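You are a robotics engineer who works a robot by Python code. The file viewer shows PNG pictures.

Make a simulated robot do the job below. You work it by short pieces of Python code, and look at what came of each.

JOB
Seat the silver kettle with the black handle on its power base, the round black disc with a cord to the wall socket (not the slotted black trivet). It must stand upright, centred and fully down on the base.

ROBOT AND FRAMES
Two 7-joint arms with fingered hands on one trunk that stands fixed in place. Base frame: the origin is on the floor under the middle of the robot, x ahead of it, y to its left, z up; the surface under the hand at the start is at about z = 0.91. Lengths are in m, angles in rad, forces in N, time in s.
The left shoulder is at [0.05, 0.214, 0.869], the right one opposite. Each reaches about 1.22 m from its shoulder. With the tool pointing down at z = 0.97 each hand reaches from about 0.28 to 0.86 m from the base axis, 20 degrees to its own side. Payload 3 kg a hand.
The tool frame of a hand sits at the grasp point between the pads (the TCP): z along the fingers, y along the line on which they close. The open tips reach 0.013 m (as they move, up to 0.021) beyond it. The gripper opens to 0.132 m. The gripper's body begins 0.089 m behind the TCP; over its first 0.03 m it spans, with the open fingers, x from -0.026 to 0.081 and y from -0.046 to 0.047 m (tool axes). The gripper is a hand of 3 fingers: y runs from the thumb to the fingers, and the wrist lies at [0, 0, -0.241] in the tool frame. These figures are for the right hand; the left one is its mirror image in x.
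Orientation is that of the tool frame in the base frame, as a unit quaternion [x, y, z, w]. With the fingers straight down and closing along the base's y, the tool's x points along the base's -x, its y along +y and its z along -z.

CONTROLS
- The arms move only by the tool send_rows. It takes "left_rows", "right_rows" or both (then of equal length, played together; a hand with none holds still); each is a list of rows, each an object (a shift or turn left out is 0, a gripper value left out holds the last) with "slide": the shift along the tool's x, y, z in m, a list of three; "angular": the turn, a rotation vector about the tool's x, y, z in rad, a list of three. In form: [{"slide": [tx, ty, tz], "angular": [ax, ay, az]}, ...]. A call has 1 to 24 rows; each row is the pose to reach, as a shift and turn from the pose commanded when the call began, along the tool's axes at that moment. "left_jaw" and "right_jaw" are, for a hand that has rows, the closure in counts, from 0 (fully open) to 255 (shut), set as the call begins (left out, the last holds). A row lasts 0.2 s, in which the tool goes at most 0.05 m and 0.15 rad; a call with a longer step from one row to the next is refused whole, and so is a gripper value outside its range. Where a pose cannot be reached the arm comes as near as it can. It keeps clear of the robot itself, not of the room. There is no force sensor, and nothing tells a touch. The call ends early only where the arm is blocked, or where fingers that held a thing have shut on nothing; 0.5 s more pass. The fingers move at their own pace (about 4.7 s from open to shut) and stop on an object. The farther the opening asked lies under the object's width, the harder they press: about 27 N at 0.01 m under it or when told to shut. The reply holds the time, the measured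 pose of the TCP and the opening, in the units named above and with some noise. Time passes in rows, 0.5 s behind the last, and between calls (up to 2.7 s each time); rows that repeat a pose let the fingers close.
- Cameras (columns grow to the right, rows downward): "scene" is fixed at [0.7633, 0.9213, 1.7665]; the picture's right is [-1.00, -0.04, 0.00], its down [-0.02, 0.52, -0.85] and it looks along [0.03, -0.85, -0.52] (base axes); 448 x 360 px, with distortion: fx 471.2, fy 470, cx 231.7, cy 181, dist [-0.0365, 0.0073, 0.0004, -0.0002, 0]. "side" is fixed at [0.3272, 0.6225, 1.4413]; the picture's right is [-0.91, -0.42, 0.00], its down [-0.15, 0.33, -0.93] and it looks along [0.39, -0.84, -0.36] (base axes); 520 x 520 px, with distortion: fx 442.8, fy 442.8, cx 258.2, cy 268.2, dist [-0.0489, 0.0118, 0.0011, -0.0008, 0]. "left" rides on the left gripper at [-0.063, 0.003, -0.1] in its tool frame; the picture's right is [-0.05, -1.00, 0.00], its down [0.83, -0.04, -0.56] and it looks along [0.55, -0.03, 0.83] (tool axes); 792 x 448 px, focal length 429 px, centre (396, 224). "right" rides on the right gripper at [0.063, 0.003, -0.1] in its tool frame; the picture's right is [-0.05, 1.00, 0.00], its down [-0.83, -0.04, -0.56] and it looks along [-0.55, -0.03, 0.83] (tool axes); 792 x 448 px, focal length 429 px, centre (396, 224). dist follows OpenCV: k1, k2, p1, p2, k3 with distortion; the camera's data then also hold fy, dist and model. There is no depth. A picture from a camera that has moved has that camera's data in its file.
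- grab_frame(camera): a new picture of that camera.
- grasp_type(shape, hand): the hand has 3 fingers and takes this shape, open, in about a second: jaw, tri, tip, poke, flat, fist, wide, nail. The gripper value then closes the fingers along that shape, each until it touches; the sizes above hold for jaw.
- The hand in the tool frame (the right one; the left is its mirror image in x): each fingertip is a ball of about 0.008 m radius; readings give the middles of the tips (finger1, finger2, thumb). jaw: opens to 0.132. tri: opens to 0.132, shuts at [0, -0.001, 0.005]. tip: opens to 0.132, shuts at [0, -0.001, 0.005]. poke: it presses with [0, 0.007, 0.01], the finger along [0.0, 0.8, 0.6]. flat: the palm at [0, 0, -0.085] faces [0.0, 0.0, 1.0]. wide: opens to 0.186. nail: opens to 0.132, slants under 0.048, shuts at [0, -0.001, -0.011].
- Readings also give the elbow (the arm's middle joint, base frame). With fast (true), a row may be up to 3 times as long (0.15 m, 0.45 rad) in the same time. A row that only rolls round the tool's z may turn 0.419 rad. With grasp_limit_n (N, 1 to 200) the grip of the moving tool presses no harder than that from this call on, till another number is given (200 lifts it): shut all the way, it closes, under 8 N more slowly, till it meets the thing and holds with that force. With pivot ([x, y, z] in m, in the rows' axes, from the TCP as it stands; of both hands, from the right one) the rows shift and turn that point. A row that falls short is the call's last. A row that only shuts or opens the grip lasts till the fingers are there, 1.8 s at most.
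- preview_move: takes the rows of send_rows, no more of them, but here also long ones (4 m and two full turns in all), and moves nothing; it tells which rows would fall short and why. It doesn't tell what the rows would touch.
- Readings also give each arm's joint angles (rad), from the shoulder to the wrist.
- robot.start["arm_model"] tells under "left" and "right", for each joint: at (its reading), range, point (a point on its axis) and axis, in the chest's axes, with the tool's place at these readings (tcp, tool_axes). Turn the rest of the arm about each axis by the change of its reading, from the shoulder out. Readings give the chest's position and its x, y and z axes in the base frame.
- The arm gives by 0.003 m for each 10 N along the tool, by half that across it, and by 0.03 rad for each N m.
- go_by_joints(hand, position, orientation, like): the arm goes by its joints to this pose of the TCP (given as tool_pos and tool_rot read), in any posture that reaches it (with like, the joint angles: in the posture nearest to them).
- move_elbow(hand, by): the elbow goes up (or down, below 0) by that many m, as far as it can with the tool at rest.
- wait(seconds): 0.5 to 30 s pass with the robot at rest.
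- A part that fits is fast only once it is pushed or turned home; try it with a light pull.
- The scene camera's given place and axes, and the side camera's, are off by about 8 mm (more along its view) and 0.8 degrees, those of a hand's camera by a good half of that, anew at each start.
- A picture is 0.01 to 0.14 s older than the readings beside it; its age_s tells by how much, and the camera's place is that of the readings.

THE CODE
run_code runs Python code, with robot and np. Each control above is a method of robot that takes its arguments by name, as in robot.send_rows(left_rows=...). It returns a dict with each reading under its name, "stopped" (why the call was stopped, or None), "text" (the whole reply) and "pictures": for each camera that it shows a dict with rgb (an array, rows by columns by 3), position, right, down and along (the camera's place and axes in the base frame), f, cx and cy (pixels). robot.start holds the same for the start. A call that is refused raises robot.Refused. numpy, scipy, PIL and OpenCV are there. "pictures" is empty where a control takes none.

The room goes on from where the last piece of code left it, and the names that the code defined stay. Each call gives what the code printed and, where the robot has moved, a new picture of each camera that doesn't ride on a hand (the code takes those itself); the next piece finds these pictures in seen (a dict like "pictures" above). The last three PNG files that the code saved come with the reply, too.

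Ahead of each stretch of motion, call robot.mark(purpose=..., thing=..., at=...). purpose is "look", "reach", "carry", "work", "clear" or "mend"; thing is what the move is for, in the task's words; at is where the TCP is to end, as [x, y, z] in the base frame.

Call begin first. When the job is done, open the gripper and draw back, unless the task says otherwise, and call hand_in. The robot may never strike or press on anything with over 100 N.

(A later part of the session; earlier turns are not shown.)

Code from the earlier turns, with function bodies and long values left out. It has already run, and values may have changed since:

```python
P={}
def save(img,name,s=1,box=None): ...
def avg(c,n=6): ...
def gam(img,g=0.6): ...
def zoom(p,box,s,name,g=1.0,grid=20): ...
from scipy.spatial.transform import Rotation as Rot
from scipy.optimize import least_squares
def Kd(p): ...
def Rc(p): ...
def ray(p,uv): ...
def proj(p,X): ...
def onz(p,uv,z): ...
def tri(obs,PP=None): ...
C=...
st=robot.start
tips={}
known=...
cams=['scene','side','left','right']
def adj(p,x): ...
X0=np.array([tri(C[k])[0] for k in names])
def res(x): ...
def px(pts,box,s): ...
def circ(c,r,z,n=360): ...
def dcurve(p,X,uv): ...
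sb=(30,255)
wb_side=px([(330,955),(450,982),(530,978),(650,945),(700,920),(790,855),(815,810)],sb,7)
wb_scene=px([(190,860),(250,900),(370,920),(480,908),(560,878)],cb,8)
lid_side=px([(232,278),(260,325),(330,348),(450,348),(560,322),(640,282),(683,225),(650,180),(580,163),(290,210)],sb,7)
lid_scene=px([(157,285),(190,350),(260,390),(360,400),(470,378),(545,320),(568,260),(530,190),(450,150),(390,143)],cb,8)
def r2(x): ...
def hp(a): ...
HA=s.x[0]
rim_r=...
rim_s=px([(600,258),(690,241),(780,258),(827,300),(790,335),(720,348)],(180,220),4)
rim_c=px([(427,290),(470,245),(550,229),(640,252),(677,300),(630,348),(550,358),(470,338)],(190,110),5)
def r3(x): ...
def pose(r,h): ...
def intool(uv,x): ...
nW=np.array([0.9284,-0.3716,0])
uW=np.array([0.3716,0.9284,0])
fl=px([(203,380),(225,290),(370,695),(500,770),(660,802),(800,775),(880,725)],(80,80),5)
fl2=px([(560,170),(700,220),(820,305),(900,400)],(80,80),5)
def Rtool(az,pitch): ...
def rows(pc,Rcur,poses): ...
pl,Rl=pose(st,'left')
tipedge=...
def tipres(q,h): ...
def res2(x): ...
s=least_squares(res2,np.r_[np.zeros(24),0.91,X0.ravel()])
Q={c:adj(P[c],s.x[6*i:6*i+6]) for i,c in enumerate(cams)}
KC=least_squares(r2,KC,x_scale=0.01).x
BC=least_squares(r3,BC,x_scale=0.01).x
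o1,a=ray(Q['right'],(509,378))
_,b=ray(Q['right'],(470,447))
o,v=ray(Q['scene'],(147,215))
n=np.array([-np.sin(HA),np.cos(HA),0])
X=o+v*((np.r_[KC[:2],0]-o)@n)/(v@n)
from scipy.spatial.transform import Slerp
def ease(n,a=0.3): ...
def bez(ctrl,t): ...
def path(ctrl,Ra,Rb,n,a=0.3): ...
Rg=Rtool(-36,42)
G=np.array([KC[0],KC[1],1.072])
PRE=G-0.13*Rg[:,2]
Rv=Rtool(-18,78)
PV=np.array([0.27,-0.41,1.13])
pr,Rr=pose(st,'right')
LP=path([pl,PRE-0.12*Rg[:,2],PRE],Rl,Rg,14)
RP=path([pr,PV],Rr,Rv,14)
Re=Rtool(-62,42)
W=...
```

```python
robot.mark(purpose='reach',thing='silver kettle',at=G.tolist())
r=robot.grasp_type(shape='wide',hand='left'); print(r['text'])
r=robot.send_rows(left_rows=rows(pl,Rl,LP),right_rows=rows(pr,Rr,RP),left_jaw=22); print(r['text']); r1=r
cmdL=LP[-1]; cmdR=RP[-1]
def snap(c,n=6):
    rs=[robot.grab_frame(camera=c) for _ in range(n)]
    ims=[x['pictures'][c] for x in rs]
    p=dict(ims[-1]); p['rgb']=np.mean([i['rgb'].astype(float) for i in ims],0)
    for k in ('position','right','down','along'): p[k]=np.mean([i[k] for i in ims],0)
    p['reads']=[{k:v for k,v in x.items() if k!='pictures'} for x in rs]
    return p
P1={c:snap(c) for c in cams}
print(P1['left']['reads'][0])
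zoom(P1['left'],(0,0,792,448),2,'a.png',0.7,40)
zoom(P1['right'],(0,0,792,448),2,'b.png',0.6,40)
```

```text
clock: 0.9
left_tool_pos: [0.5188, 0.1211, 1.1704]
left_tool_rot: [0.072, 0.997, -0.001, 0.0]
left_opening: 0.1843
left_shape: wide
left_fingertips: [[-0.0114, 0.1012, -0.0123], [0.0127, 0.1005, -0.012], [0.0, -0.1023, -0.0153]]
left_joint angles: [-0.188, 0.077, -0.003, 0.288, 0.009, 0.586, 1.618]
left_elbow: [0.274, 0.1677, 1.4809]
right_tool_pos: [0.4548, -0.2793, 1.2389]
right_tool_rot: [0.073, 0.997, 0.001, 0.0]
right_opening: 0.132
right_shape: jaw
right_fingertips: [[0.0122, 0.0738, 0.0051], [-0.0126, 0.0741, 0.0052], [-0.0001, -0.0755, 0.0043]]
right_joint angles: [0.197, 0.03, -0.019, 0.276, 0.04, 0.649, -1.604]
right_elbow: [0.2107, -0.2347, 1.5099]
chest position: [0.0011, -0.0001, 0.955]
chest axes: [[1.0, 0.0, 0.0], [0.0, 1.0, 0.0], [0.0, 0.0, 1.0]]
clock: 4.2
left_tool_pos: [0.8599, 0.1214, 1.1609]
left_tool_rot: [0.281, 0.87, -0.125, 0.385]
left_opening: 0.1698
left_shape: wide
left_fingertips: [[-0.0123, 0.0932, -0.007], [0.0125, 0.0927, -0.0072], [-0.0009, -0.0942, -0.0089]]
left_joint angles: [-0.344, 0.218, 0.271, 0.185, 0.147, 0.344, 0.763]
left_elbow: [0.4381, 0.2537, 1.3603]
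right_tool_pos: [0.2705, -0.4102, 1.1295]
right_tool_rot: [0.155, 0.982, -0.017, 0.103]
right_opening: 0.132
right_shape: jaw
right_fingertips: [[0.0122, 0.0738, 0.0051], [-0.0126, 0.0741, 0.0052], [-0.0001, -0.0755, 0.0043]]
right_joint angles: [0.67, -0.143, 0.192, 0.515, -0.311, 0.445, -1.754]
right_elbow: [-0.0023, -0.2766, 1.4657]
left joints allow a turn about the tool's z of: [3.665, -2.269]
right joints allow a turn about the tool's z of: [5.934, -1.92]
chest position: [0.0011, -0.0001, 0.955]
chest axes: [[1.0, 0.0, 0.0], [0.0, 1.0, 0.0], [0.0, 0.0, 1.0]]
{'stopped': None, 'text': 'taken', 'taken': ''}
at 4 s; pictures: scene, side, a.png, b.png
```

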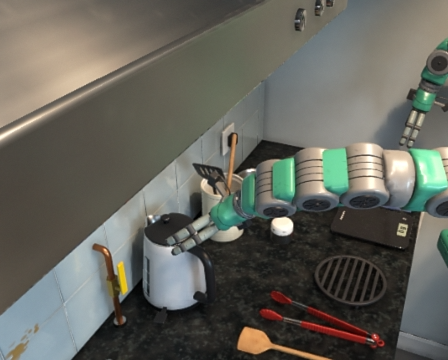

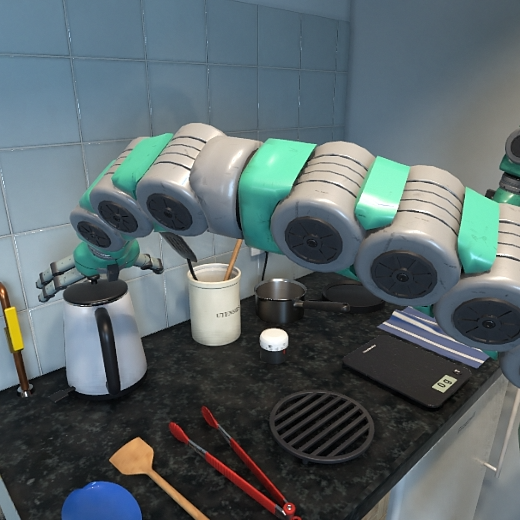

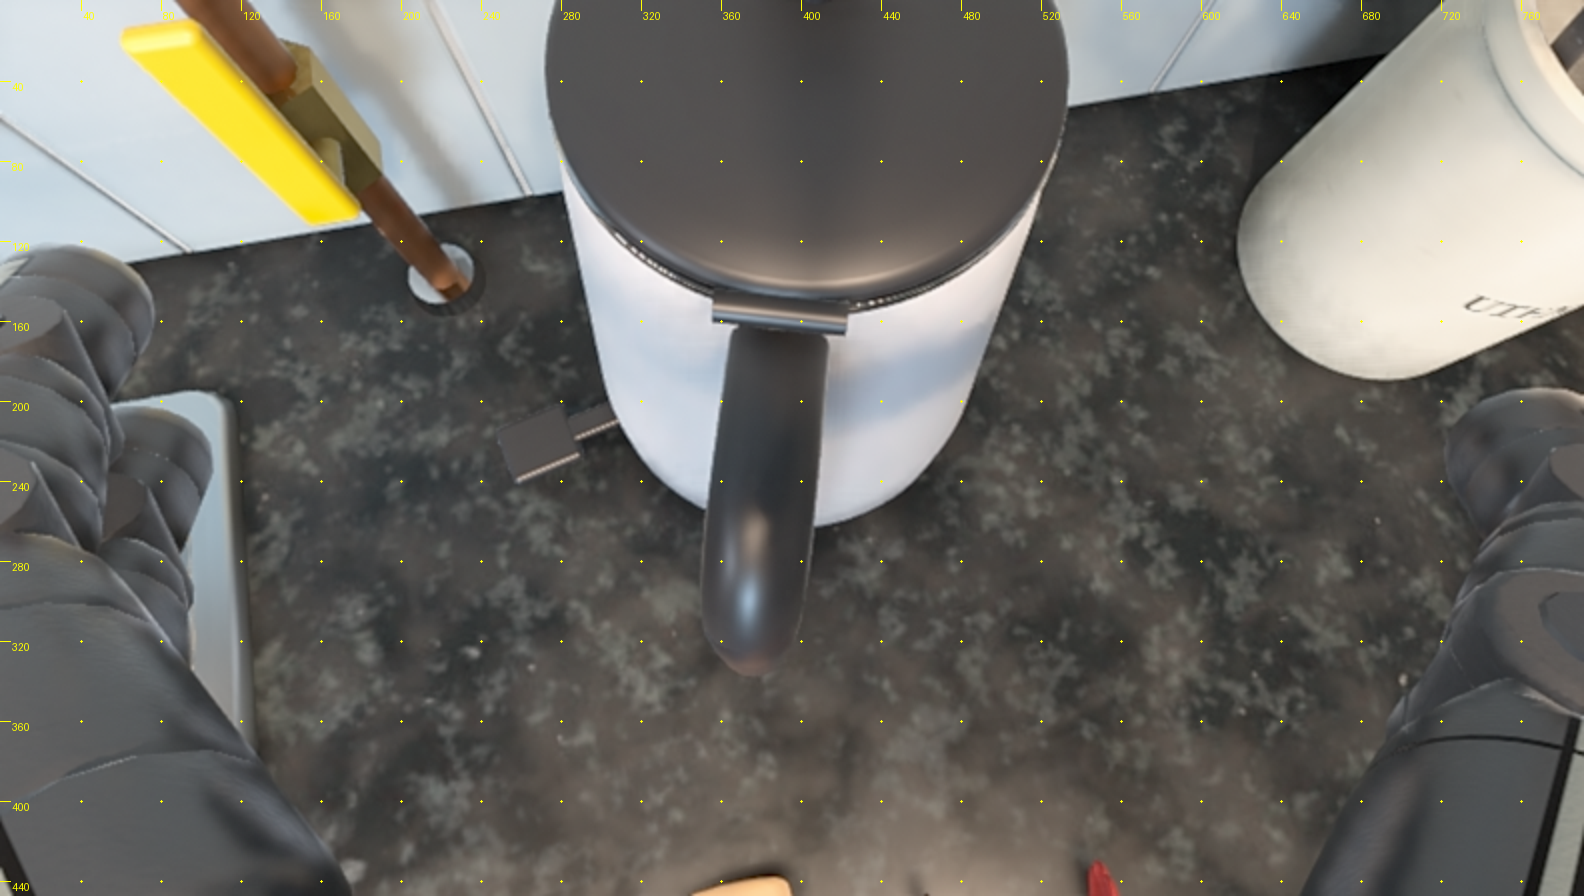

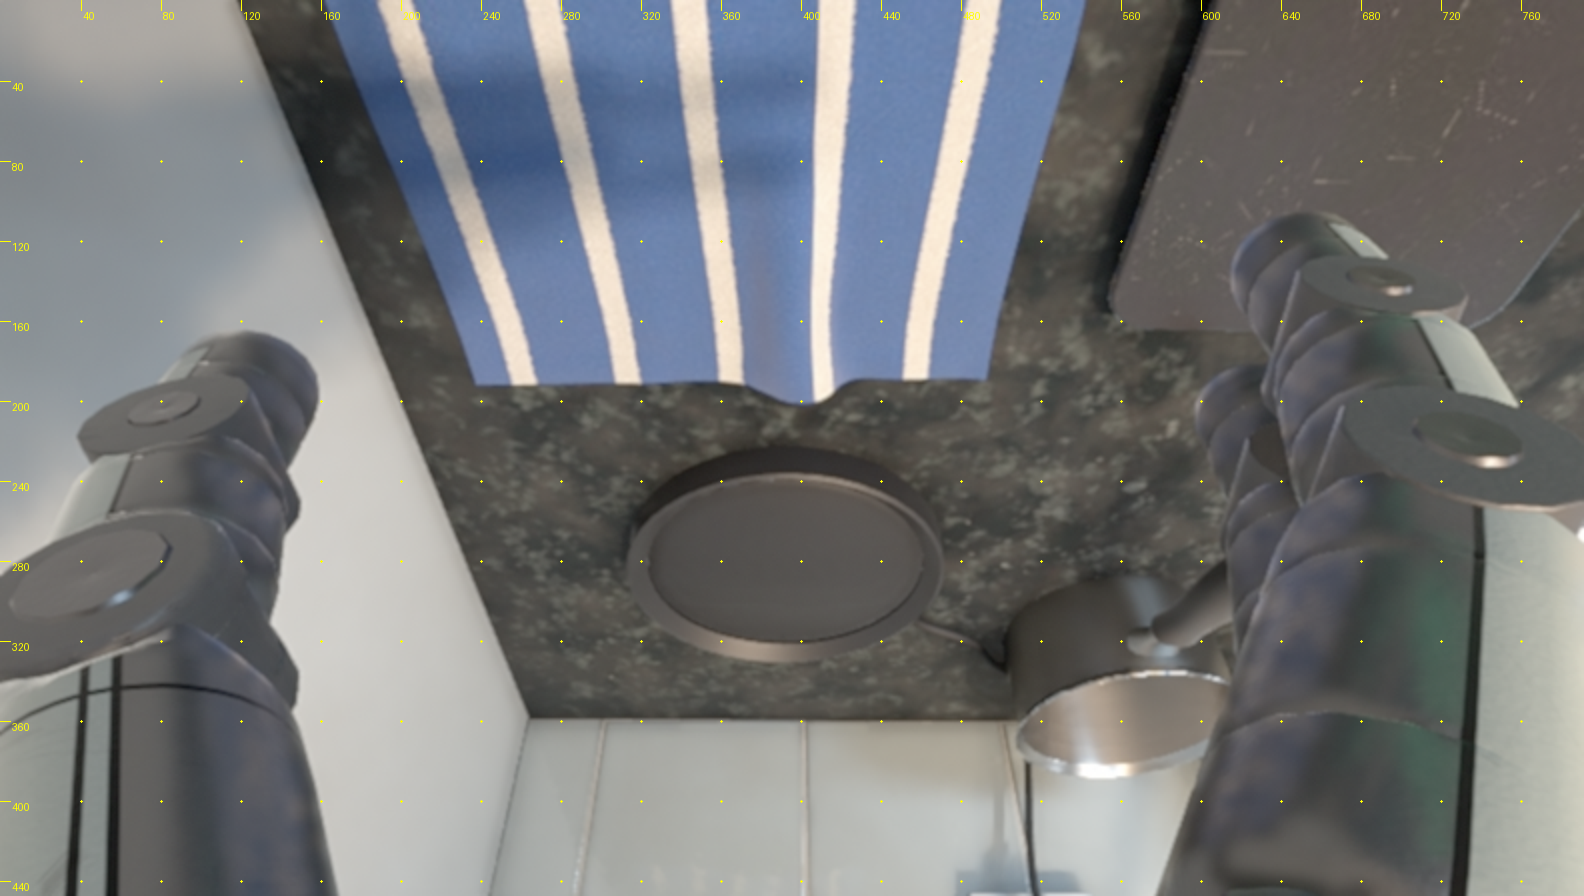

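```python
def adjc(p,x):
    q=dict(p); M=Rc(p); q['position']=np.array(p['position'])+M.T@x[:3]; M=Rot.from_rotvec(x[3:6]).as_matrix().T@M
    q['right'],q['down'],q['along']=M; return q
def h2(pts): return px(pts,(0,0),2)
C['lev1']['left1']=h2([(516,482)])[0]; C['lev2']['left1']=h2([(497,432)])[0]
C['spat1']['left1']=h2([(788,877)])[0]
C['towel1']['right1']=h2([(988,379)])[0]; C['towel4']['right1']=h2([(476,385)])[0]; C['corner']['right1']=h2([(529,717)])[0]
C['gas']=dict(side=(10,308),scene=(119.5,262),left1=h2([(160,31)])[0])
names=list(C)
lid_l1=h2([(552,10),(545,70),(558,140),(600,212),(650,258),(700,283),(870,293),(930,276),(1000,225),(1050,155),(1068,80),(1058,10)])
wb_l1=h2([(630,440),(660,480),(700,509),(825,525),(880,505),(925,468),(955,425)])
rim_r1=h2([(627,565),(650,520),(700,489),(790,473),(870,488),(925,525),(943,565),(920,618),(860,651),(785,662),(700,647),(645,610)])
p1l,R1l=pose(r1,'left'); T1=np.array(r1['left_fingertips'])@R1l.T+p1l
te1=[(0,h2([(55,246),(110,256),(143,284),(154,315),(146,350)])),(1,h2([(160,408),(195,425),(212,462),(204,500)])),(2,h2([(1530,388),(1475,403),(1447,450),(1456,492)]))]
def mkQ(x):
    Q={c:adjc(P[c],x[6*i:6*i+6]) for i,c in enumerate(cams)}
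    Q['left1']=adjc(adjc(P1['left'],x[12:18]),x[35:41]); Q['right1']=adjc(adjc(P1['right'],x[18:24]),x[41:47]); return Q
def dcirc(p,c,r,z,uv): return dcurve(p,circ(c,r,z,181),uv)
def res3(x):
    Q=mkQ(x); zt=x[24]; k=x[25:31]; b=x[31:35]; X=x[47:].reshape(-1,3); r=[]
    for i,c in enumerate(cams):
        s=1 if i<2 else .55
        r+=list(x[6*i:6*i+3]/(0.006*s))+list(x[6*i+3:6*i+6]/(0.009*s))
    r+=list(x[35:47]/np.tile([.001]*3+[.002]*3,2))
    for n_,Xk in zip(names,X):
        for c,uv in C[n_].items(): r+=list((proj(Q[c],Xk)[0]-uv)/(0.6 if c in('side','scene') else 1.0)/(2 if n_ in('tongtip','panhole','gas','spat1') else 1))
        if n_.startswith('towel'): r.append((Xk[2]-zt-0.002)/0.002)
        if n_=='corner': r.append((Xk[2]-zt)/0.001)
    r.append((zt-0.91)/0.004)
    for c,Xk,uv in known: r+=list((proj(Q[c],Xk)[0]-uv)/0.8)
    r+=list(np.array(tipres(Q['left'],'left')+tipres(Q['right'],'right'))/1.5)
    for i,E in te1:
        for uv in E:
            o,v=ray(Q['left1'],uv); d=T1[i]-o; r.append((np.linalg.norm(d-(d@v)*v)-0.0082)/0.0012)
    for c,a_,b_ in [('side',wb_side,lid_side),('scene',wb_scene,lid_scene),('left1',wb_l1,lid_l1)]:
        w=2 if c=='left1' else 1
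        r+=list(dcirc(Q[c],k[:2],k[2],k[3],a_)/w)+list(dcirc(Q[c],k[:2],k[4],k[5],b_)/w)
    for c,a_ in [('right',rim_r),('side',rim_s),('scene',rim_c),('right1',rim_r1)]: r+=list(dcirc(Q[c],b[:2],b[2],b[3],a_))
    return np.array(r)
x0=np.r_[np.zeros(24),0.91,KC,BC,np.zeros(12)]; x0=np.r_[x0,np.ravel([tri(C[k],mkQ(x0))[0] for k in names])]
s=least_squares(res3,x0,x_scale=0.005); BA=s.x; Q=mkQ(BA); ZT=BA[24];KC=BA[25:31];BC=BA[31:35]
print(s.cost,BA[:24].reshape(4,6),ZT,KC,BC,BA[35:47])
for k in names: print(k,*tri(C[k],Q))
def overlay(p,curves,box,s,name,g=0.6):
    from PIL import ImageDraw
    im=zoom(p,box,s,name,g,20); d=ImageDraw.Draw(im)
    cols=[(255,0,0),(0,255,0),(0,200,255),(255,0,255),(255,160,0)]
    for i,X in enumerate(curves):
        U=(proj(p,X)+.5-np.array(box[:2]))*s
        for u in U: d.ellipse([u[0]-1,u[1]-1,u[0]+1,u[1]+1],fill=cols[i%5])
    im.save(name)
fl_r1=h2([(649,562),(670,605),(720,632),(785,642),(850,632),(905,600),(923,565)])
s=least_squares(lambda x:np.r_[dcirc(Q['right'],BC[:2],x[0],x[1],np.r_[fl,fl2]),dcirc(Q['right1'],BC[:2],x[0],x[1],fl_r1)],[0.08,0.925],x_scale=.01);print('floor',s.x,s.fun.round(1));FL=s.x
print('hinge',onz(Q['left1'],h2([(713,306)])[0],KC[5]),onz(Q['left1'],h2([(847,318)])[0],KC[5]))
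overlay(Q['right1'],[circ(BC[:2],BC[2],BC[3],60),circ(BC[:2],*FL,60),circ(BC[:2],BC[2],ZT,60)],(295,205,495,345),7,'a.png')
overlay(Q['left1'],[circ(KC[:2],KC[2],KC[3],90),circ(KC[:2],KC[4],KC[5],90)],(230,0,560,350),4,'b.png')
# body radius from silhouette rays
for c,uvs in [('side',px([(232,310),(233,400),(236,500),(246,750),(254,860),(692,260),(720,370),(760,520),(818,750)],sb,7)),('left1',h2([(562,190),(585,300),(605,390),(1043,190),(1005,300),(970,395)]))]:
    for uv in uvs:
        o,v=ray(Q[c],uv); t=np.linspace(.1,1.2,3000); X=o+t[:,None]*v; rr=np.linalg.norm(X[:,:2]-KC[:2],axis=1); i=np.argmin(rr+0.11*X[:,2]); print(c,X[i,2].round(3),rr[i].round(4))
```

```text
41.304918141090425 [[-0.0024 -0.0019  0.0012 -0.0049  0.0017  0.0026]
 [-0.0011 -0.0062 -0.0041  0.0035 -0.0085 -0.0005]
 [-0.0014  0.0043 -0.0011 -0.0012 -0.003   0.0065]
 [ 0.0053  0.0047 -0.003  -0.0033  0.0039 -0.0042]] 0.9098239045619558 [0.9388 0.0653 0.0796 0.9263 0.0595 1.1078] [ 0.5766 -0.5231  0.09    0.9329] [-0.0014 -0.0005 -0.001   0.0005 -0.0016  0.0003 -0.0007  0.0003  0.0004
 -0.0003 -0.0013 -0.0005]
knob [0.9484 0.057  1.1333] {'side': array([ 0.1, -0.2]), 'scene': array([-0. ,  0.2])}
lev1 [0.9479 0.1907 0.9329] {'side': array([-0. , -0.3]), 'scene': array([-0. ,  0.3]), 'left1': array([0.4, 0.2])}
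lev2 [0.9716 0.1866 0.9325] {'side': array([-0.5,  0.5]), 'scene': array([ 0.4, -0.3]), 'left1': array([-0.1, -1. ])}
corner [ 0.7064 -0.7845  0.9082] {'side': array([ 0.4, -0. ]), 'scene': array([-0.2,  0.1]), 'right1': array([0.2, 0.2])}
towel1 [ 0.483  -0.3839  0.9137] {'side': array([-0.3, -0.2]), 'scene': array([ 0., -0.]), 'right': array([ 0.2, -0.3]), 'right1': array([-0.3, -0.4])}
towel2 [ 0.2475 -0.2937  0.9118] {'side': array([-0.1,  0.1]), 'scene': array([ 0. , -0.1])}
towel3 [ 0.1625 -0.5336  0.9107] {'side': array([ 0.4, -0.5]), 'scene': array([-0.2,  0.4])}
towel4 [ 0.4005 -0.6147  0.9126] {'side': array([ 0.1, -0.2]), 'scene': array([0.2, 0.4]), 'right': array([-0.5,  1.1]), 'right1': array([0.1, 0.2])}
logo [ 0.4725 -0.2475  0.929 ] {'side': array([ 0.1, -0.1]), 'scene': array([0.1, 0.2]), 'right': array([-0.1,  0.5])}
lcd [ 0.3093 -0.1812  0.9283] {'side': array([ 0.1, -0.1]), 'scene': array([-0. ,  0.1])}
panhole [ 0.5441 -0.2807  1.0074] {'side': array([-0.2, -0.7]), 'scene': array([0.6, 0.8]), 'right': array([-0.9,  1.6])}
tongtip [0.7    0.0799 0.9287] {'side': array([0. , 1.2]), 'scene': array([ 0.3, -0.5]), 'right': array([-0.1,  1.3])}
tongpin [0.4765 0.2185 0.9377] {'side': array([-0.4, -0.6]), 'scene': array([0.3, 0.4]), 'left': array([0.5, 0. ])}
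red [ 0.633  -0.1391  0.9372] {'side': array([-0.3,  1.2]), 'scene': array([-0.2, -1.1]), 'right': array([ 0.4, -0.5])}
spat1 [0.7632 0.1831 0.9207] {'side': array([-0.1, -0.5]), 'scene': array([0.4, 0.3]), 'left1': array([-0.3, -1. ])}
spat2 [0.781  0.237  0.9083] {'side': array([-0.1,  0.2]), 'scene': array([-0. , -0.2])}
gas [1.0265 0.1837 1.1048] {'side': array([ 0.3, -0.5]), 'scene': array([0.1, 0.7]), 'left1': array([-0.4, -1.1])}
floor [0.0793 0.9252] [ 0.1 -0.8  0.4 -0.   0.   0.4 -0.   0.   0.3  0.3 -0.3  0.5 -0.   0.2
  0.   0.  -0.2 -0.6]
hinge [0.8997 0.116  1.1078] [0.882  0.094  1.1078]
side 1.101 0.0598
side 1.075 0.0635
side 1.045 0.0673
side 0.968 0.0767
side 0.932 0.0801
side 1.095 0.0599
side 1.06 0.0639
side 1.01 0.0701
side 0.93 0.0791
left1 1.076 0.0635
left1 1.011 0.0707
left1 0.922 0.0803
left1 1.093 0.0618
left1 1.035 0.0689
left1 0.952 0.0783
at 4 s; pictures: a.png, b.png
```

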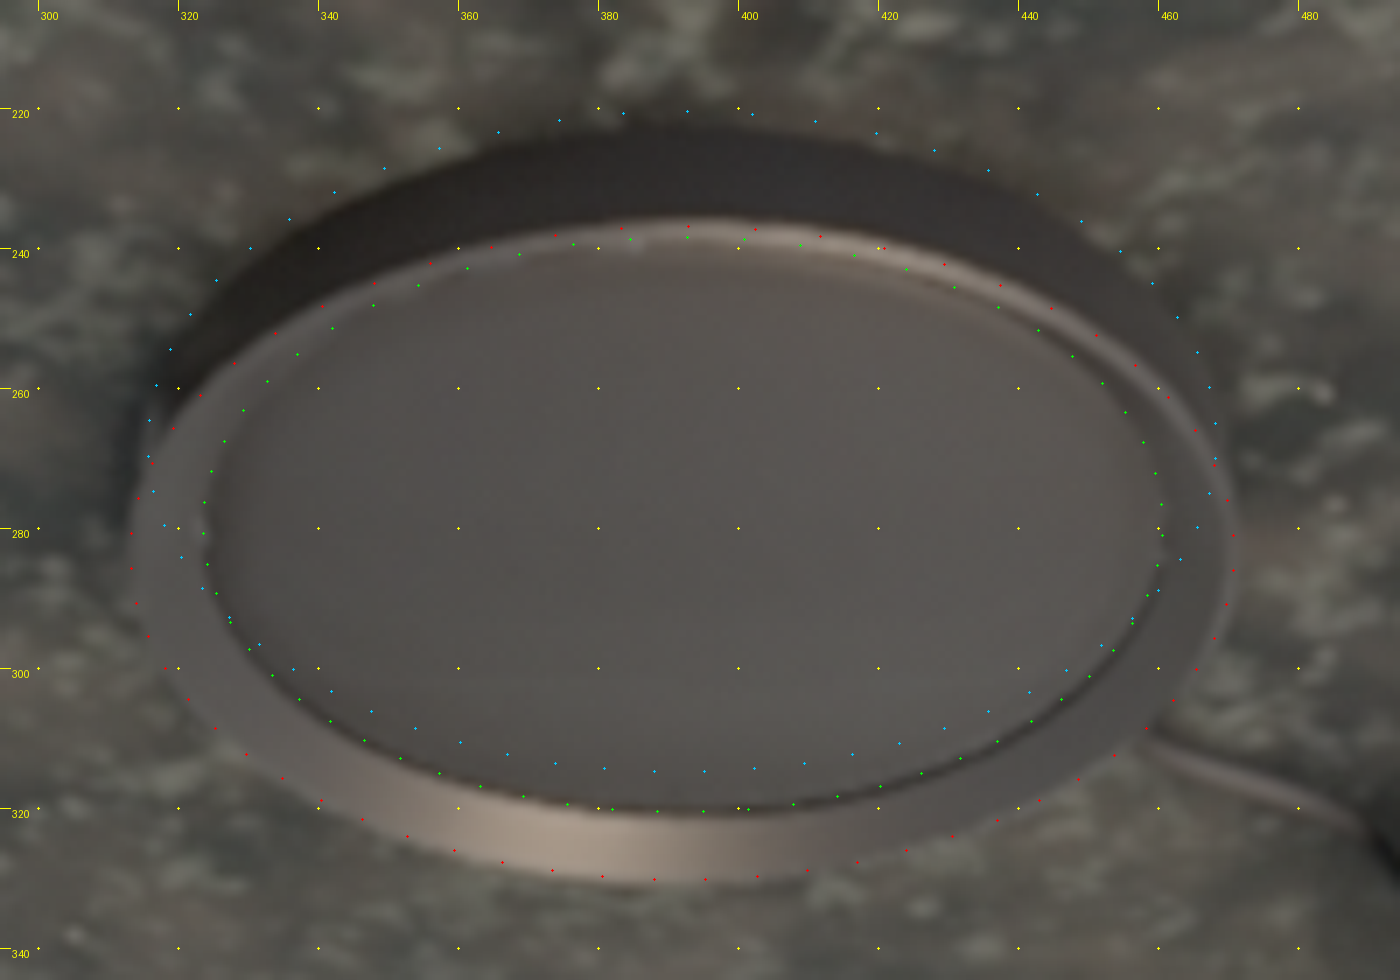

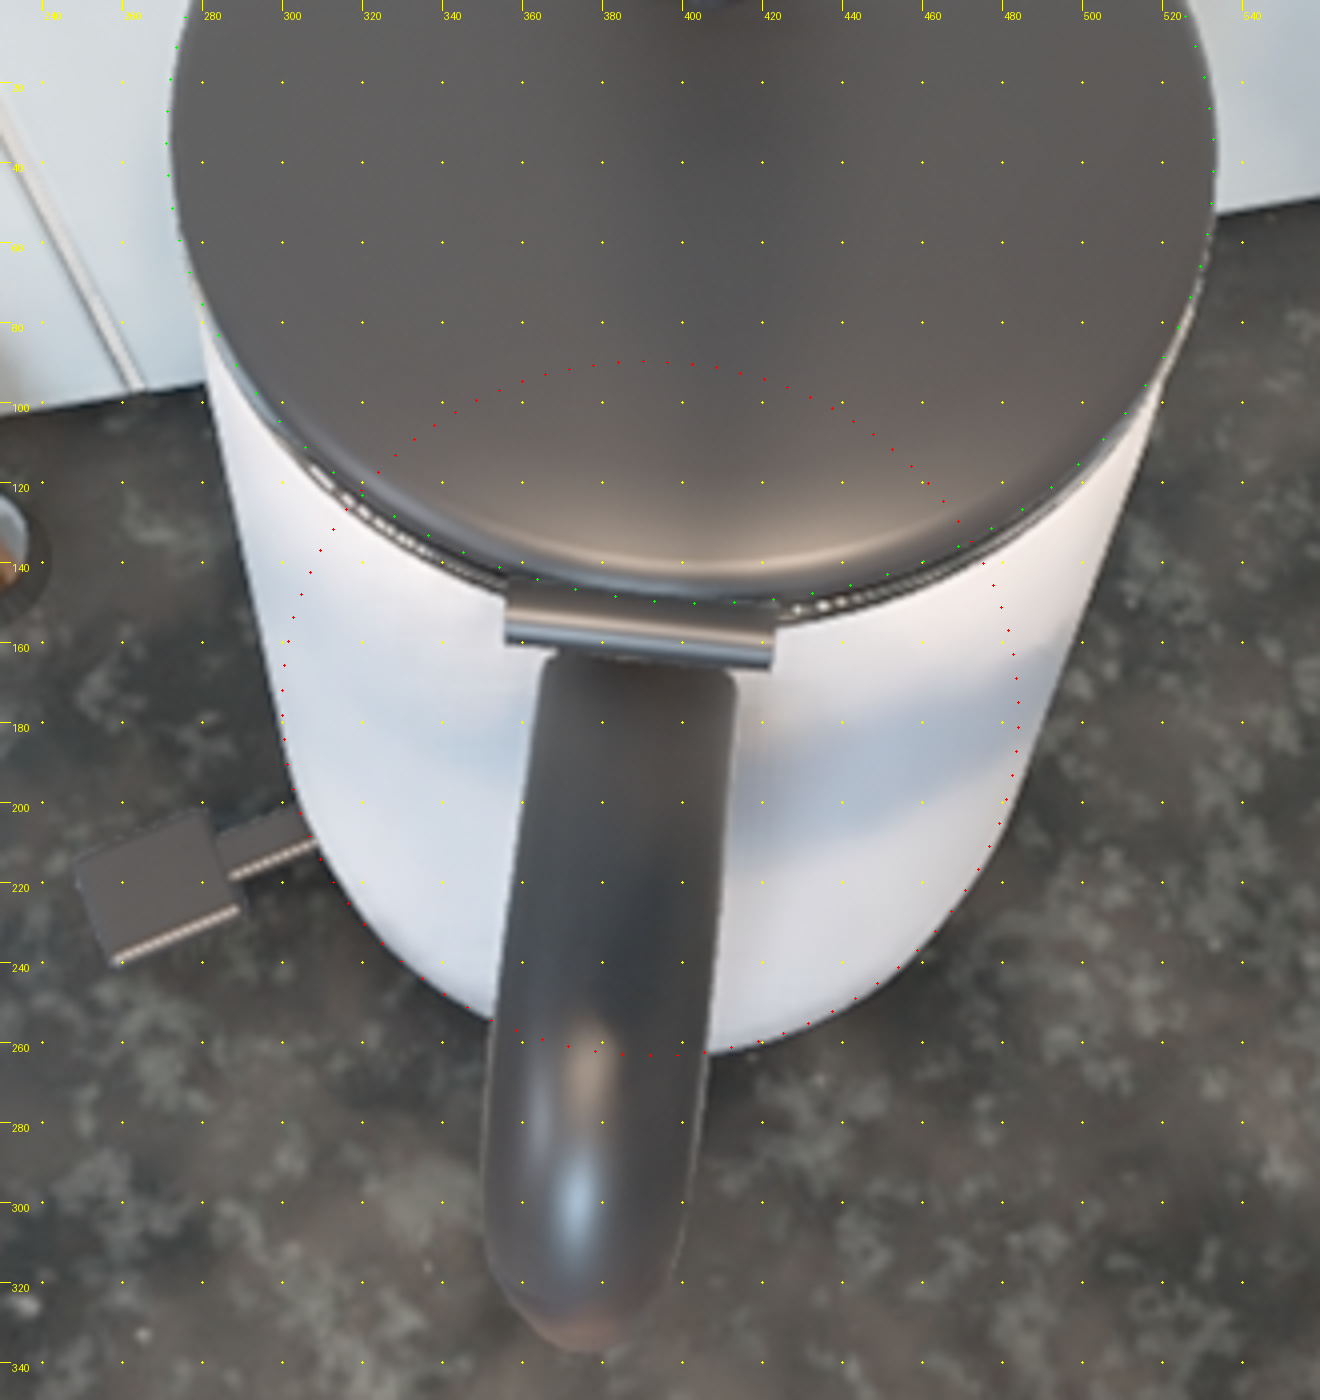

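```python
HA=np.arctan2(0.105-KC[1],0.89085-KC[0]); print(np.degrees(HA))
H=hp(HA); print(np.c_[H,np.linalg.norm(H[:,:2]-KC[:2],axis=1)])
Hd=np.array([np.interp(np.linspace(0,9,200),np.arange(10),H[:,i]) for i in range(3)]).T
def sdk(X):
    rr=np.linalg.norm(X[:,:2]-KC[:2],axis=1); z=X[:,2]
    side=(rr-(0.0600+0.115*(1.104-z)))/np.hypot(1,.115); zc=z-side*0.114
    return np.where(zc<1.108,side,np.hypot(np.maximum(rr-0.0595,0),z-1.108)),zc
FG=np.array([[0.036,-0.093,.0105],[0.059,-0.050,.0098],[0.070,-0.019,.0088],[0.074,0.005,.0082]]);TH=np.array([[0.034,-0.093,.011],[0.060,-0.048,.010],[0.072,-0.018,.009],[0.075,0.004,.009]])
def chain(F,x,sg,d):
    t=np.linspace(0,3,90); A=np.array([np.interp(t,range(4),F[:,i]) for i in range(3)]).T
    return np.c_[np.full(90,x),sg*(A[:,0]+d*(A[:,1]+.093)/.098),A[:,1]],A[:,2]
def boxd(Y,lo,hi): return np.linalg.norm(np.maximum(0,np.maximum(np.array(lo)-Y,Y-np.array(hi))),axis=1).min()
for pitch in (32,36,40,45):
  for h in (1.064,1.072,1.08):
    for b in (0.0,0.008):
        R=Rtool(-39,pitch); g=np.r_[KC[:2]+b*np.array([np.cos(HA),np.sin(HA)]),h]; out=''
        for F,x,sg in [(FG,-.012,1),(FG,.012,1),(TH,0,-1)]:
            for d in np.arange(.02,-.02,-.0002):
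                c,rad=chain(F,x,sg,d); X=c@R.T+g; sd,zc=sdk(X); sd=sd-rad
                if sd.min()<0: break
            i=sd.argmin(); bb=(X[i,:2]-KC[:2])@[np.cos(HA),np.sin(HA)]
            out+=' | d%.3f zt%.3f z%.3f b%.3f'%(d,c[i,2],zc[i],bb)
        Y=(Hd-g)@R
        print(pitch,h,b,out,'clr %.3f %.3f'%(boxd(Y,[-.028,-.046,-.14],[.028,.046,-.085])-.011,boxd(Y,[0,-.016,-.14],[.046,.016,-.103])-.011))
```

```text
140.38740500662564
[[0.8897 0.1059 1.0872 0.0637]
 [0.8737 0.1192 1.0908 0.0845]
 [0.8588 0.1315 1.0892 0.1038]
 [0.8475 0.1409 1.0761 0.1185]
 [0.843  0.1446 1.0485 0.1243]
 [0.8411 0.1462 1.0123 0.1268]
 [0.8413 0.146  0.9808 0.1265]
 [0.8474 0.1409 0.9601 0.1186]
 [0.8624 0.1285 0.9521 0.0991]
 [0.8771 0.1164 0.9475 0.0801]]
32 1.064 0.0  | d0.004 zt-0.040 z1.094 b0.028 | d0.001 zt-0.006 z1.056 b0.013 | d0.001 zt-0.035 z1.081 b0.029 clr -0.011 -0.011
32 1.064 0.008  | d-0.001 zt-0.010 z1.078 b0.011 | d-0.001 zt0.004 z1.051 b0.012 | d-0.001 zt0.003 z1.061 b0.004 clr -0.011 -0.008
32 1.072 0.0  | d0.002 zt-0.039 z1.102 b0.028 | d-0.000 zt-0.006 z1.064 b0.012 | d-0.001 zt-0.032 z1.088 b0.027 clr -0.008 -0.007
32 1.072 0.008  | d-0.002 zt-0.009 z1.086 b0.010 | d-0.001 zt0.005 z1.058 b0.011 | d-0.002 zt0.004 z1.069 b0.004 clr -0.008 -0.002
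32 1.08 0.0  | d0.001 zt-0.035 z1.108 b0.024 | d-0.001 zt-0.004 z1.071 b0.010 | d-0.003 zt-0.031 z1.096 b0.026 clr -0.000 -0.001
32 1.08 0.008  | d-0.003 zt-0.007 z1.093 b0.008 | d-0.002 zt0.005 z1.066 b0.011 | d-0.003 zt0.004 z1.077 b0.004 clr 0.000 0.004
36 1.064 0.0  | d0.006 zt-0.057 z1.106 b0.039 | d0.001 zt-0.006 z1.057 b0.012 | d0.001 zt-0.038 z1.085 b0.030 clr -0.010 -0.008
36 1.064 0.008  | d-0.000 zt-0.030 z1.090 b0.026 | d-0.001 zt0.005 z1.050 b0.012 | d-0.001 zt0.003 z1.061 b0.005 clr -0.010 -0.003
36 1.072 0.0  | d0.004 zt-0.043 z1.106 b0.029 | d-0.000 zt-0.005 z1.064 b0.012 | d-0.000 zt-0.036 z1.092 b0.028 clr -0.002 -0.002
36 1.072 0.008  | d-0.002 zt-0.029 z1.098 b0.025 | d-0.002 zt0.005 z1.058 b0.012 | d-0.002 zt0.004 z1.069 b0.004 clr -0.002 0.003
36 1.08 0.0  | d0.001 zt-0.035 z1.109 b0.022 | d-0.001 zt-0.003 z1.071 b0.010 | d-0.002 zt-0.034 z1.099 b0.026 clr 0.006 0.005
36 1.08 0.008  | d-0.003 zt-0.009 z1.094 b0.009 | d-0.003 zt0.005 z1.066 b0.012 | d-0.003 zt0.004 z1.077 b0.004 clr 0.006 0.009
40 1.064 0.0  | d0.011 zt-0.058 z1.110 b0.038 | d0.001 zt-0.006 z1.057 b0.013 | d0.002 zt-0.042 z1.090 b0.031 clr -0.004 -0.003
40 1.064 0.008  | d0.001 zt-0.035 z1.095 b0.028 | d-0.001 zt0.005 z1.051 b0.013 | d-0.001 zt0.004 z1.060 b0.004 clr -0.004 0.002
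40 1.072 0.0  | d0.005 zt-0.043 z1.108 b0.026 | d-0.001 zt-0.004 z1.064 b0.011 | d0.000 zt-0.040 z1.096 b0.030 clr 0.003 0.004
40 1.072 0.008  | d-0.001 zt-0.033 z1.101 b0.026 | d-0.002 zt0.005 z1.059 b0.013 | d-0.002 zt0.004 z1.068 b0.004 clr 0.004 0.008
40 1.08 0.0  | d0.002 zt-0.033 z1.109 b0.018 | d-0.002 zt-0.002 z1.071 b0.010 | d-0.001 zt-0.037 z1.102 b0.027 clr 0.011 0.011
40 1.08 0.008  | d-0.002 zt-0.031 z1.108 b0.025 | d-0.003 zt0.005 z1.067 b0.013 | d-0.003 zt0.004 z1.076 b0.004 clr 0.012 0.014
45 1.064 0.0  | d0.014 zt-0.055 z1.111 b0.031 | d0.000 zt-0.004 z1.057 b0.012 | d0.008 zt-0.063 z1.107 b0.044 clr 0.003 0.004
45 1.064 0.008  | d0.003 zt-0.042 z1.101 b0.030 | d-0.001 zt0.005 z1.051 b0.014 | d-0.001 zt0.004 z1.060 b0.004 clr 0.003 0.007
45 1.072 0.0  | d0.007 zt-0.042 z1.109 b0.022 | d-0.001 zt-0.002 z1.064 b0.011 | d0.003 zt-0.054 z1.109 b0.037 clr 0.011 0.012
45 1.072 0.008  | d0.001 zt-0.040 z1.108 b0.029 | d-0.002 zt0.005 z1.059 b0.014 | d-0.002 zt0.004 z1.068 b0.004 clr 0.011 0.014
45 1.08 0.0  | d0.002 zt-0.032 z1.110 b0.015 | d-0.002 zt-0.001 z1.072 b0.010 | d0.000 zt-0.041 z1.108 b0.028 clr 0.019 0.020
45 1.08 0.008  | d-0.002 zt-0.030 z1.109 b0.021 | d-0.003 zt0.005 z1.067 b0.014 | d-0.003 zt0.004 z1.076 b0.004 clr 0.019 0.022
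at 4 s; pictures: none, as the robot has not moved
```

```python
Rg=Rtool(-38.5,38.5); G=np.r_[KC[:2]+0.008*np.array([np.cos(HA),np.sin(HA)]),1.077]
robot.mark(purpose='reach',thing='silver kettle',at=G.tolist())
LP=path([p1l,G],R1l,Rg,8,0.4)
r=robot.send_rows(left_rows=rows(p1l,R1l,LP)); print(r['text'],G); r2_=r
P2={c:snap(c,4) for c in ['left','side']}
Q['left2']=adjc(P2['left'],BA[12:18]);Q['side2']=adjc(P2['side'],BA[6:12])
overlay(Q['left2'],[circ(KC[:2],KC[4],KC[5],180)],(0,0,792,448),2,'a.png')
zoom(Q['side2'],(0,220,200,420),5,'b.png',0.7)
```

```text
clock: 6.3
left_tool_pos: [0.9318, 0.0704, 1.0771]
left_tool_rot: [0.299, 0.849, -0.145, 0.41]
left_opening: 0.1698
left_shape: wide
left_fingertips: [[-0.0123, 0.0932, -0.007], [0.0125, 0.0927, -0.0072], [-0.0009, -0.0942, -0.0089]]
left_joint angles: [-0.456, 0.314, 0.316, 0.122, 0.347, 0.335, 0.604]
left_elbow: [0.5081, 0.2108, 1.272]
right_tool_pos: [0.2707, -0.4099, 1.1295]
right_tool_rot: [0.155, 0.982, -0.017, 0.103]
right_opening: 0.132
right_shape: jaw
right_fingertips: [[0.0122, 0.0738, 0.0051], [-0.0126, 0.0741, 0.0052], [-0.0001, -0.0755, 0.0043]]
right_joint angles: [0.668, -0.143, 0.192, 0.515, -0.311, 0.445, -1.754]
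right_elbow: [-0.0023, -0.2766, 1.4657]
left joints allow a turn about the tool's z of: [4.014, -2.269]
chest position: [0.0011, -0.0001, 0.955]
chest axes: [[1.0, 0.0, 0.0], [0.0, 1.0, 0.0], [0.0, 0.0, 1.0]] [0.9326 0.0704 1.077 ]
at 6 s; pictures: scene, side, a.png, b.png
```

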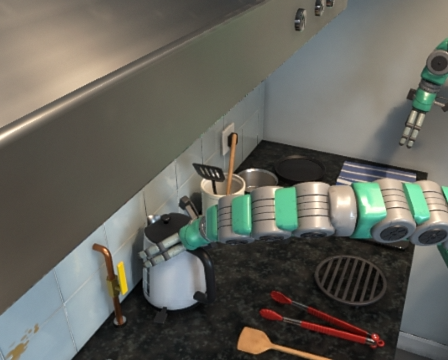

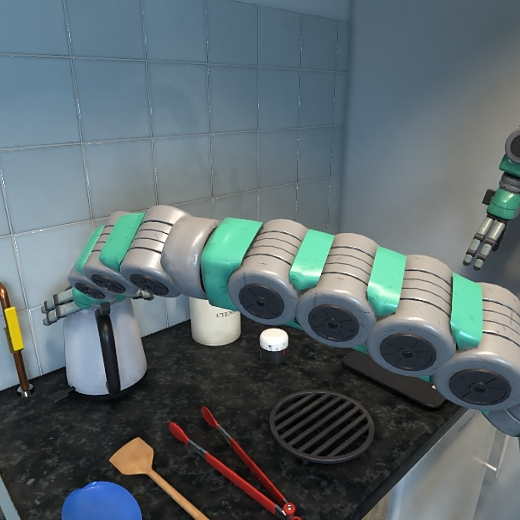

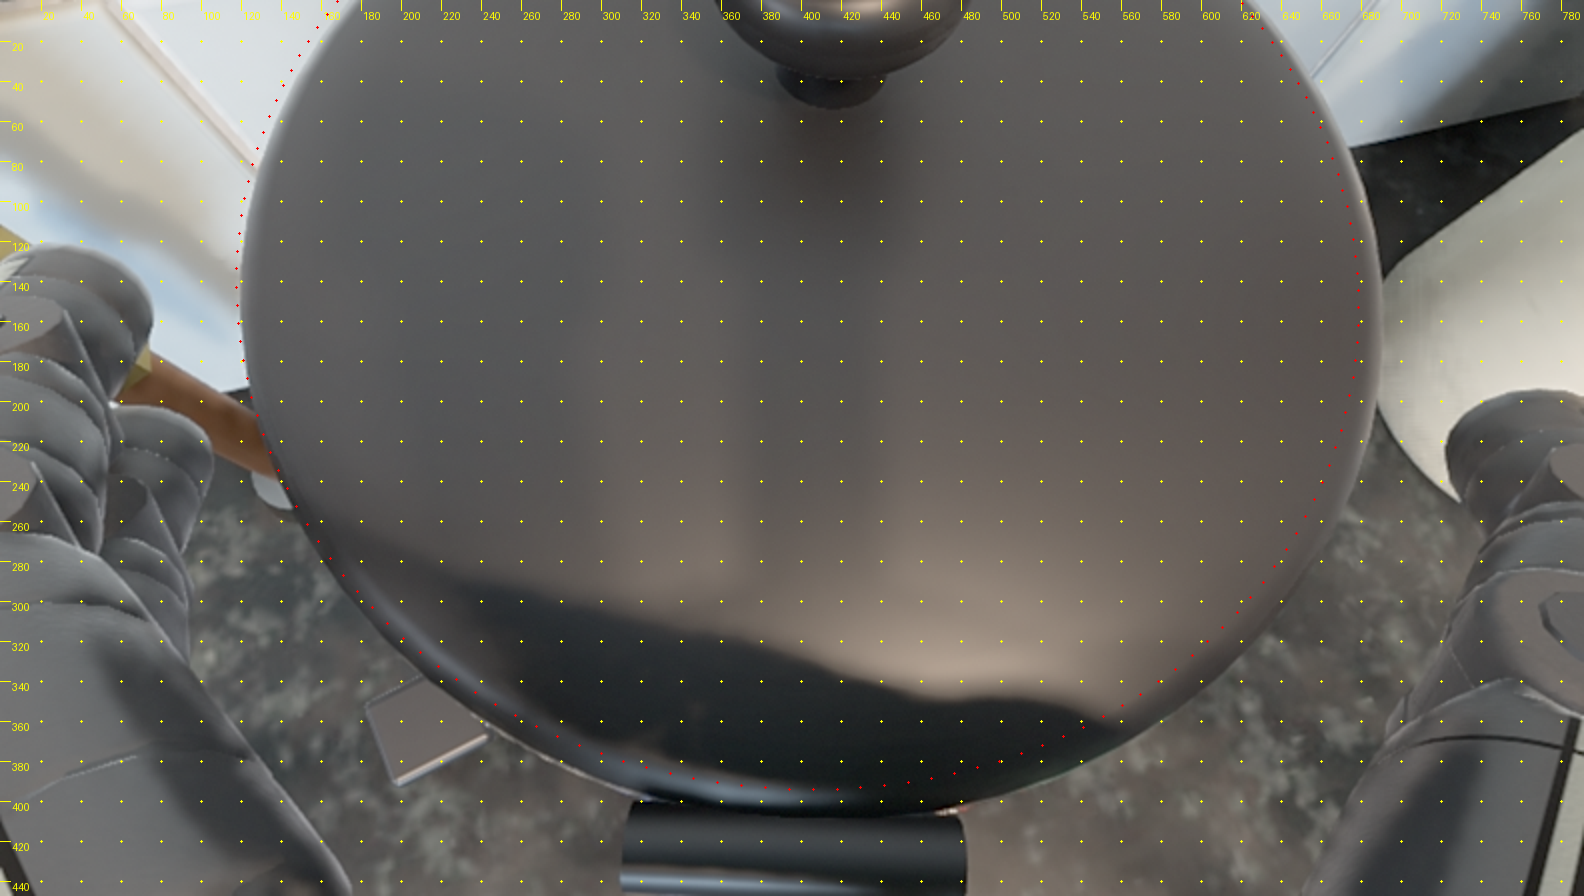

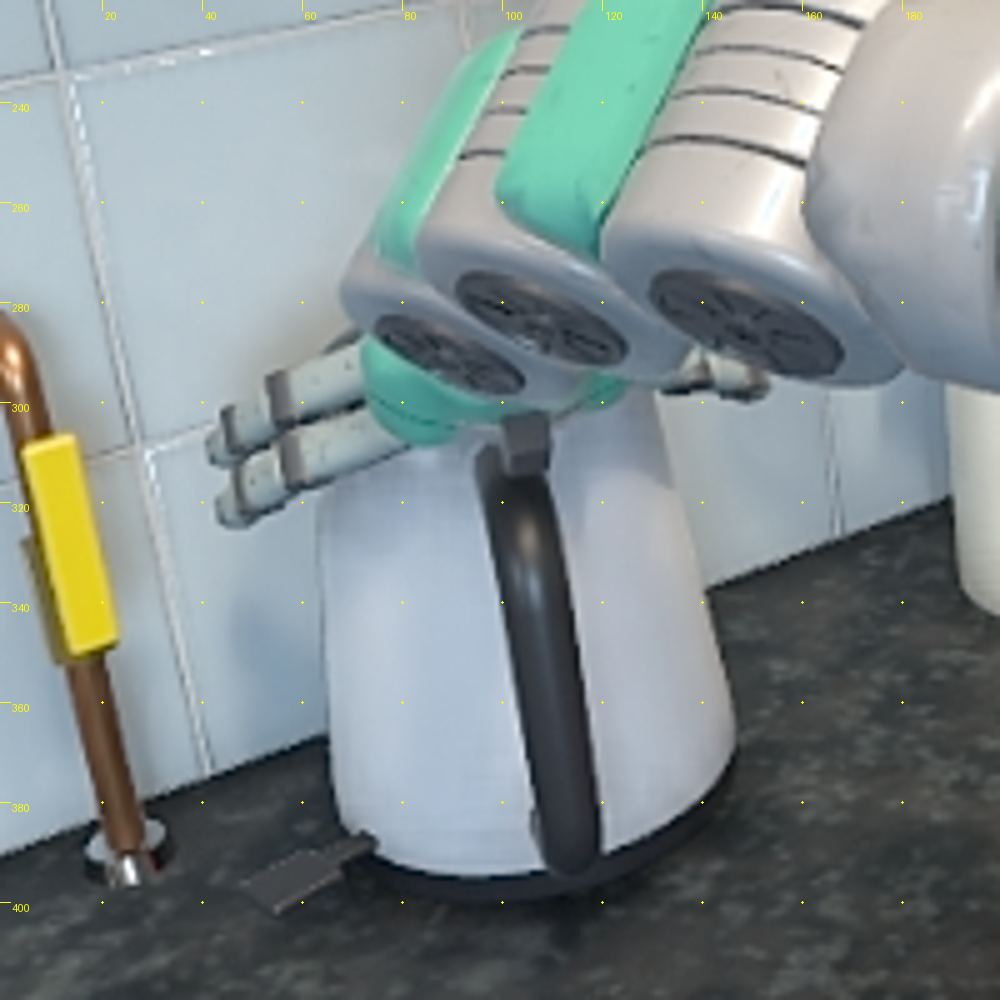

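```python
Z=dict(slide=[0,0,0],angular=[0,0,0])
r=robot.send_rows(left_rows=[Z],left_jaw=125); print(r['text']); r3_=r
P3={c:snap(c,4) for c in ['left','side','scene']}
Q['left3']=adjc(P3['left'],BA[12:18]);Q['side3']=adjc(P3['side'],BA[6:12]);Q['scene3']=adjc(P3['scene'],BA[0:6])
overlay(Q['left3'],[circ(KC[:2],KC[4],KC[5],180)],(0,0,792,448),2,'a.png')
zoom(Q['side3'],(0,220,200,420),5,'b.png',0.7)
zoom(Q['scene3'],(125,195,235,335),8,'c.png',0.7,10)
```

```text
clock: 8.3
left_tool_pos: [0.9327, 0.0708, 1.0771]
left_tool_rot: [0.299, 0.849, -0.146, 0.411]
left_opening: 0.1169
left_shape: wide
left_fingertips: [[-0.0121, 0.0645, 0.0065], [0.0116, 0.0669, 0.0063], [-0.001, -0.0653, 0.0042]]
left_joint angles: [-0.456, 0.316, 0.316, 0.119, 0.353, 0.337, 0.602]
left_elbow: [0.5066, 0.2131, 1.2713]
right_tool_pos: [0.2708, -0.4099, 1.1296]
right_tool_rot: [0.155, 0.982, -0.017, 0.103]
right_opening: 0.132
right_shape: jaw
right_fingertips: [[0.0122, 0.0738, 0.0051], [-0.0126, 0.0741, 0.0052], [-0.0001, -0.0755, 0.0043]]
right_joint angles: [0.668, -0.143, 0.192, 0.515, -0.311, 0.445, -1.754]
right_elbow: [-0.0023, -0.2766, 1.4657]
left joints allow a turn about the tool's z of: [4.014, -2.269]
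chest position: [0.0011, -0.0001, 0.955]
chest axes: [[1.0, 0.0001, 0.0], [-0.0001, 1.0, 0.0], [0.0, 0.0, 1.0]]
at 8 s; pictures: scene, side, a.png, b.png, c.png
```

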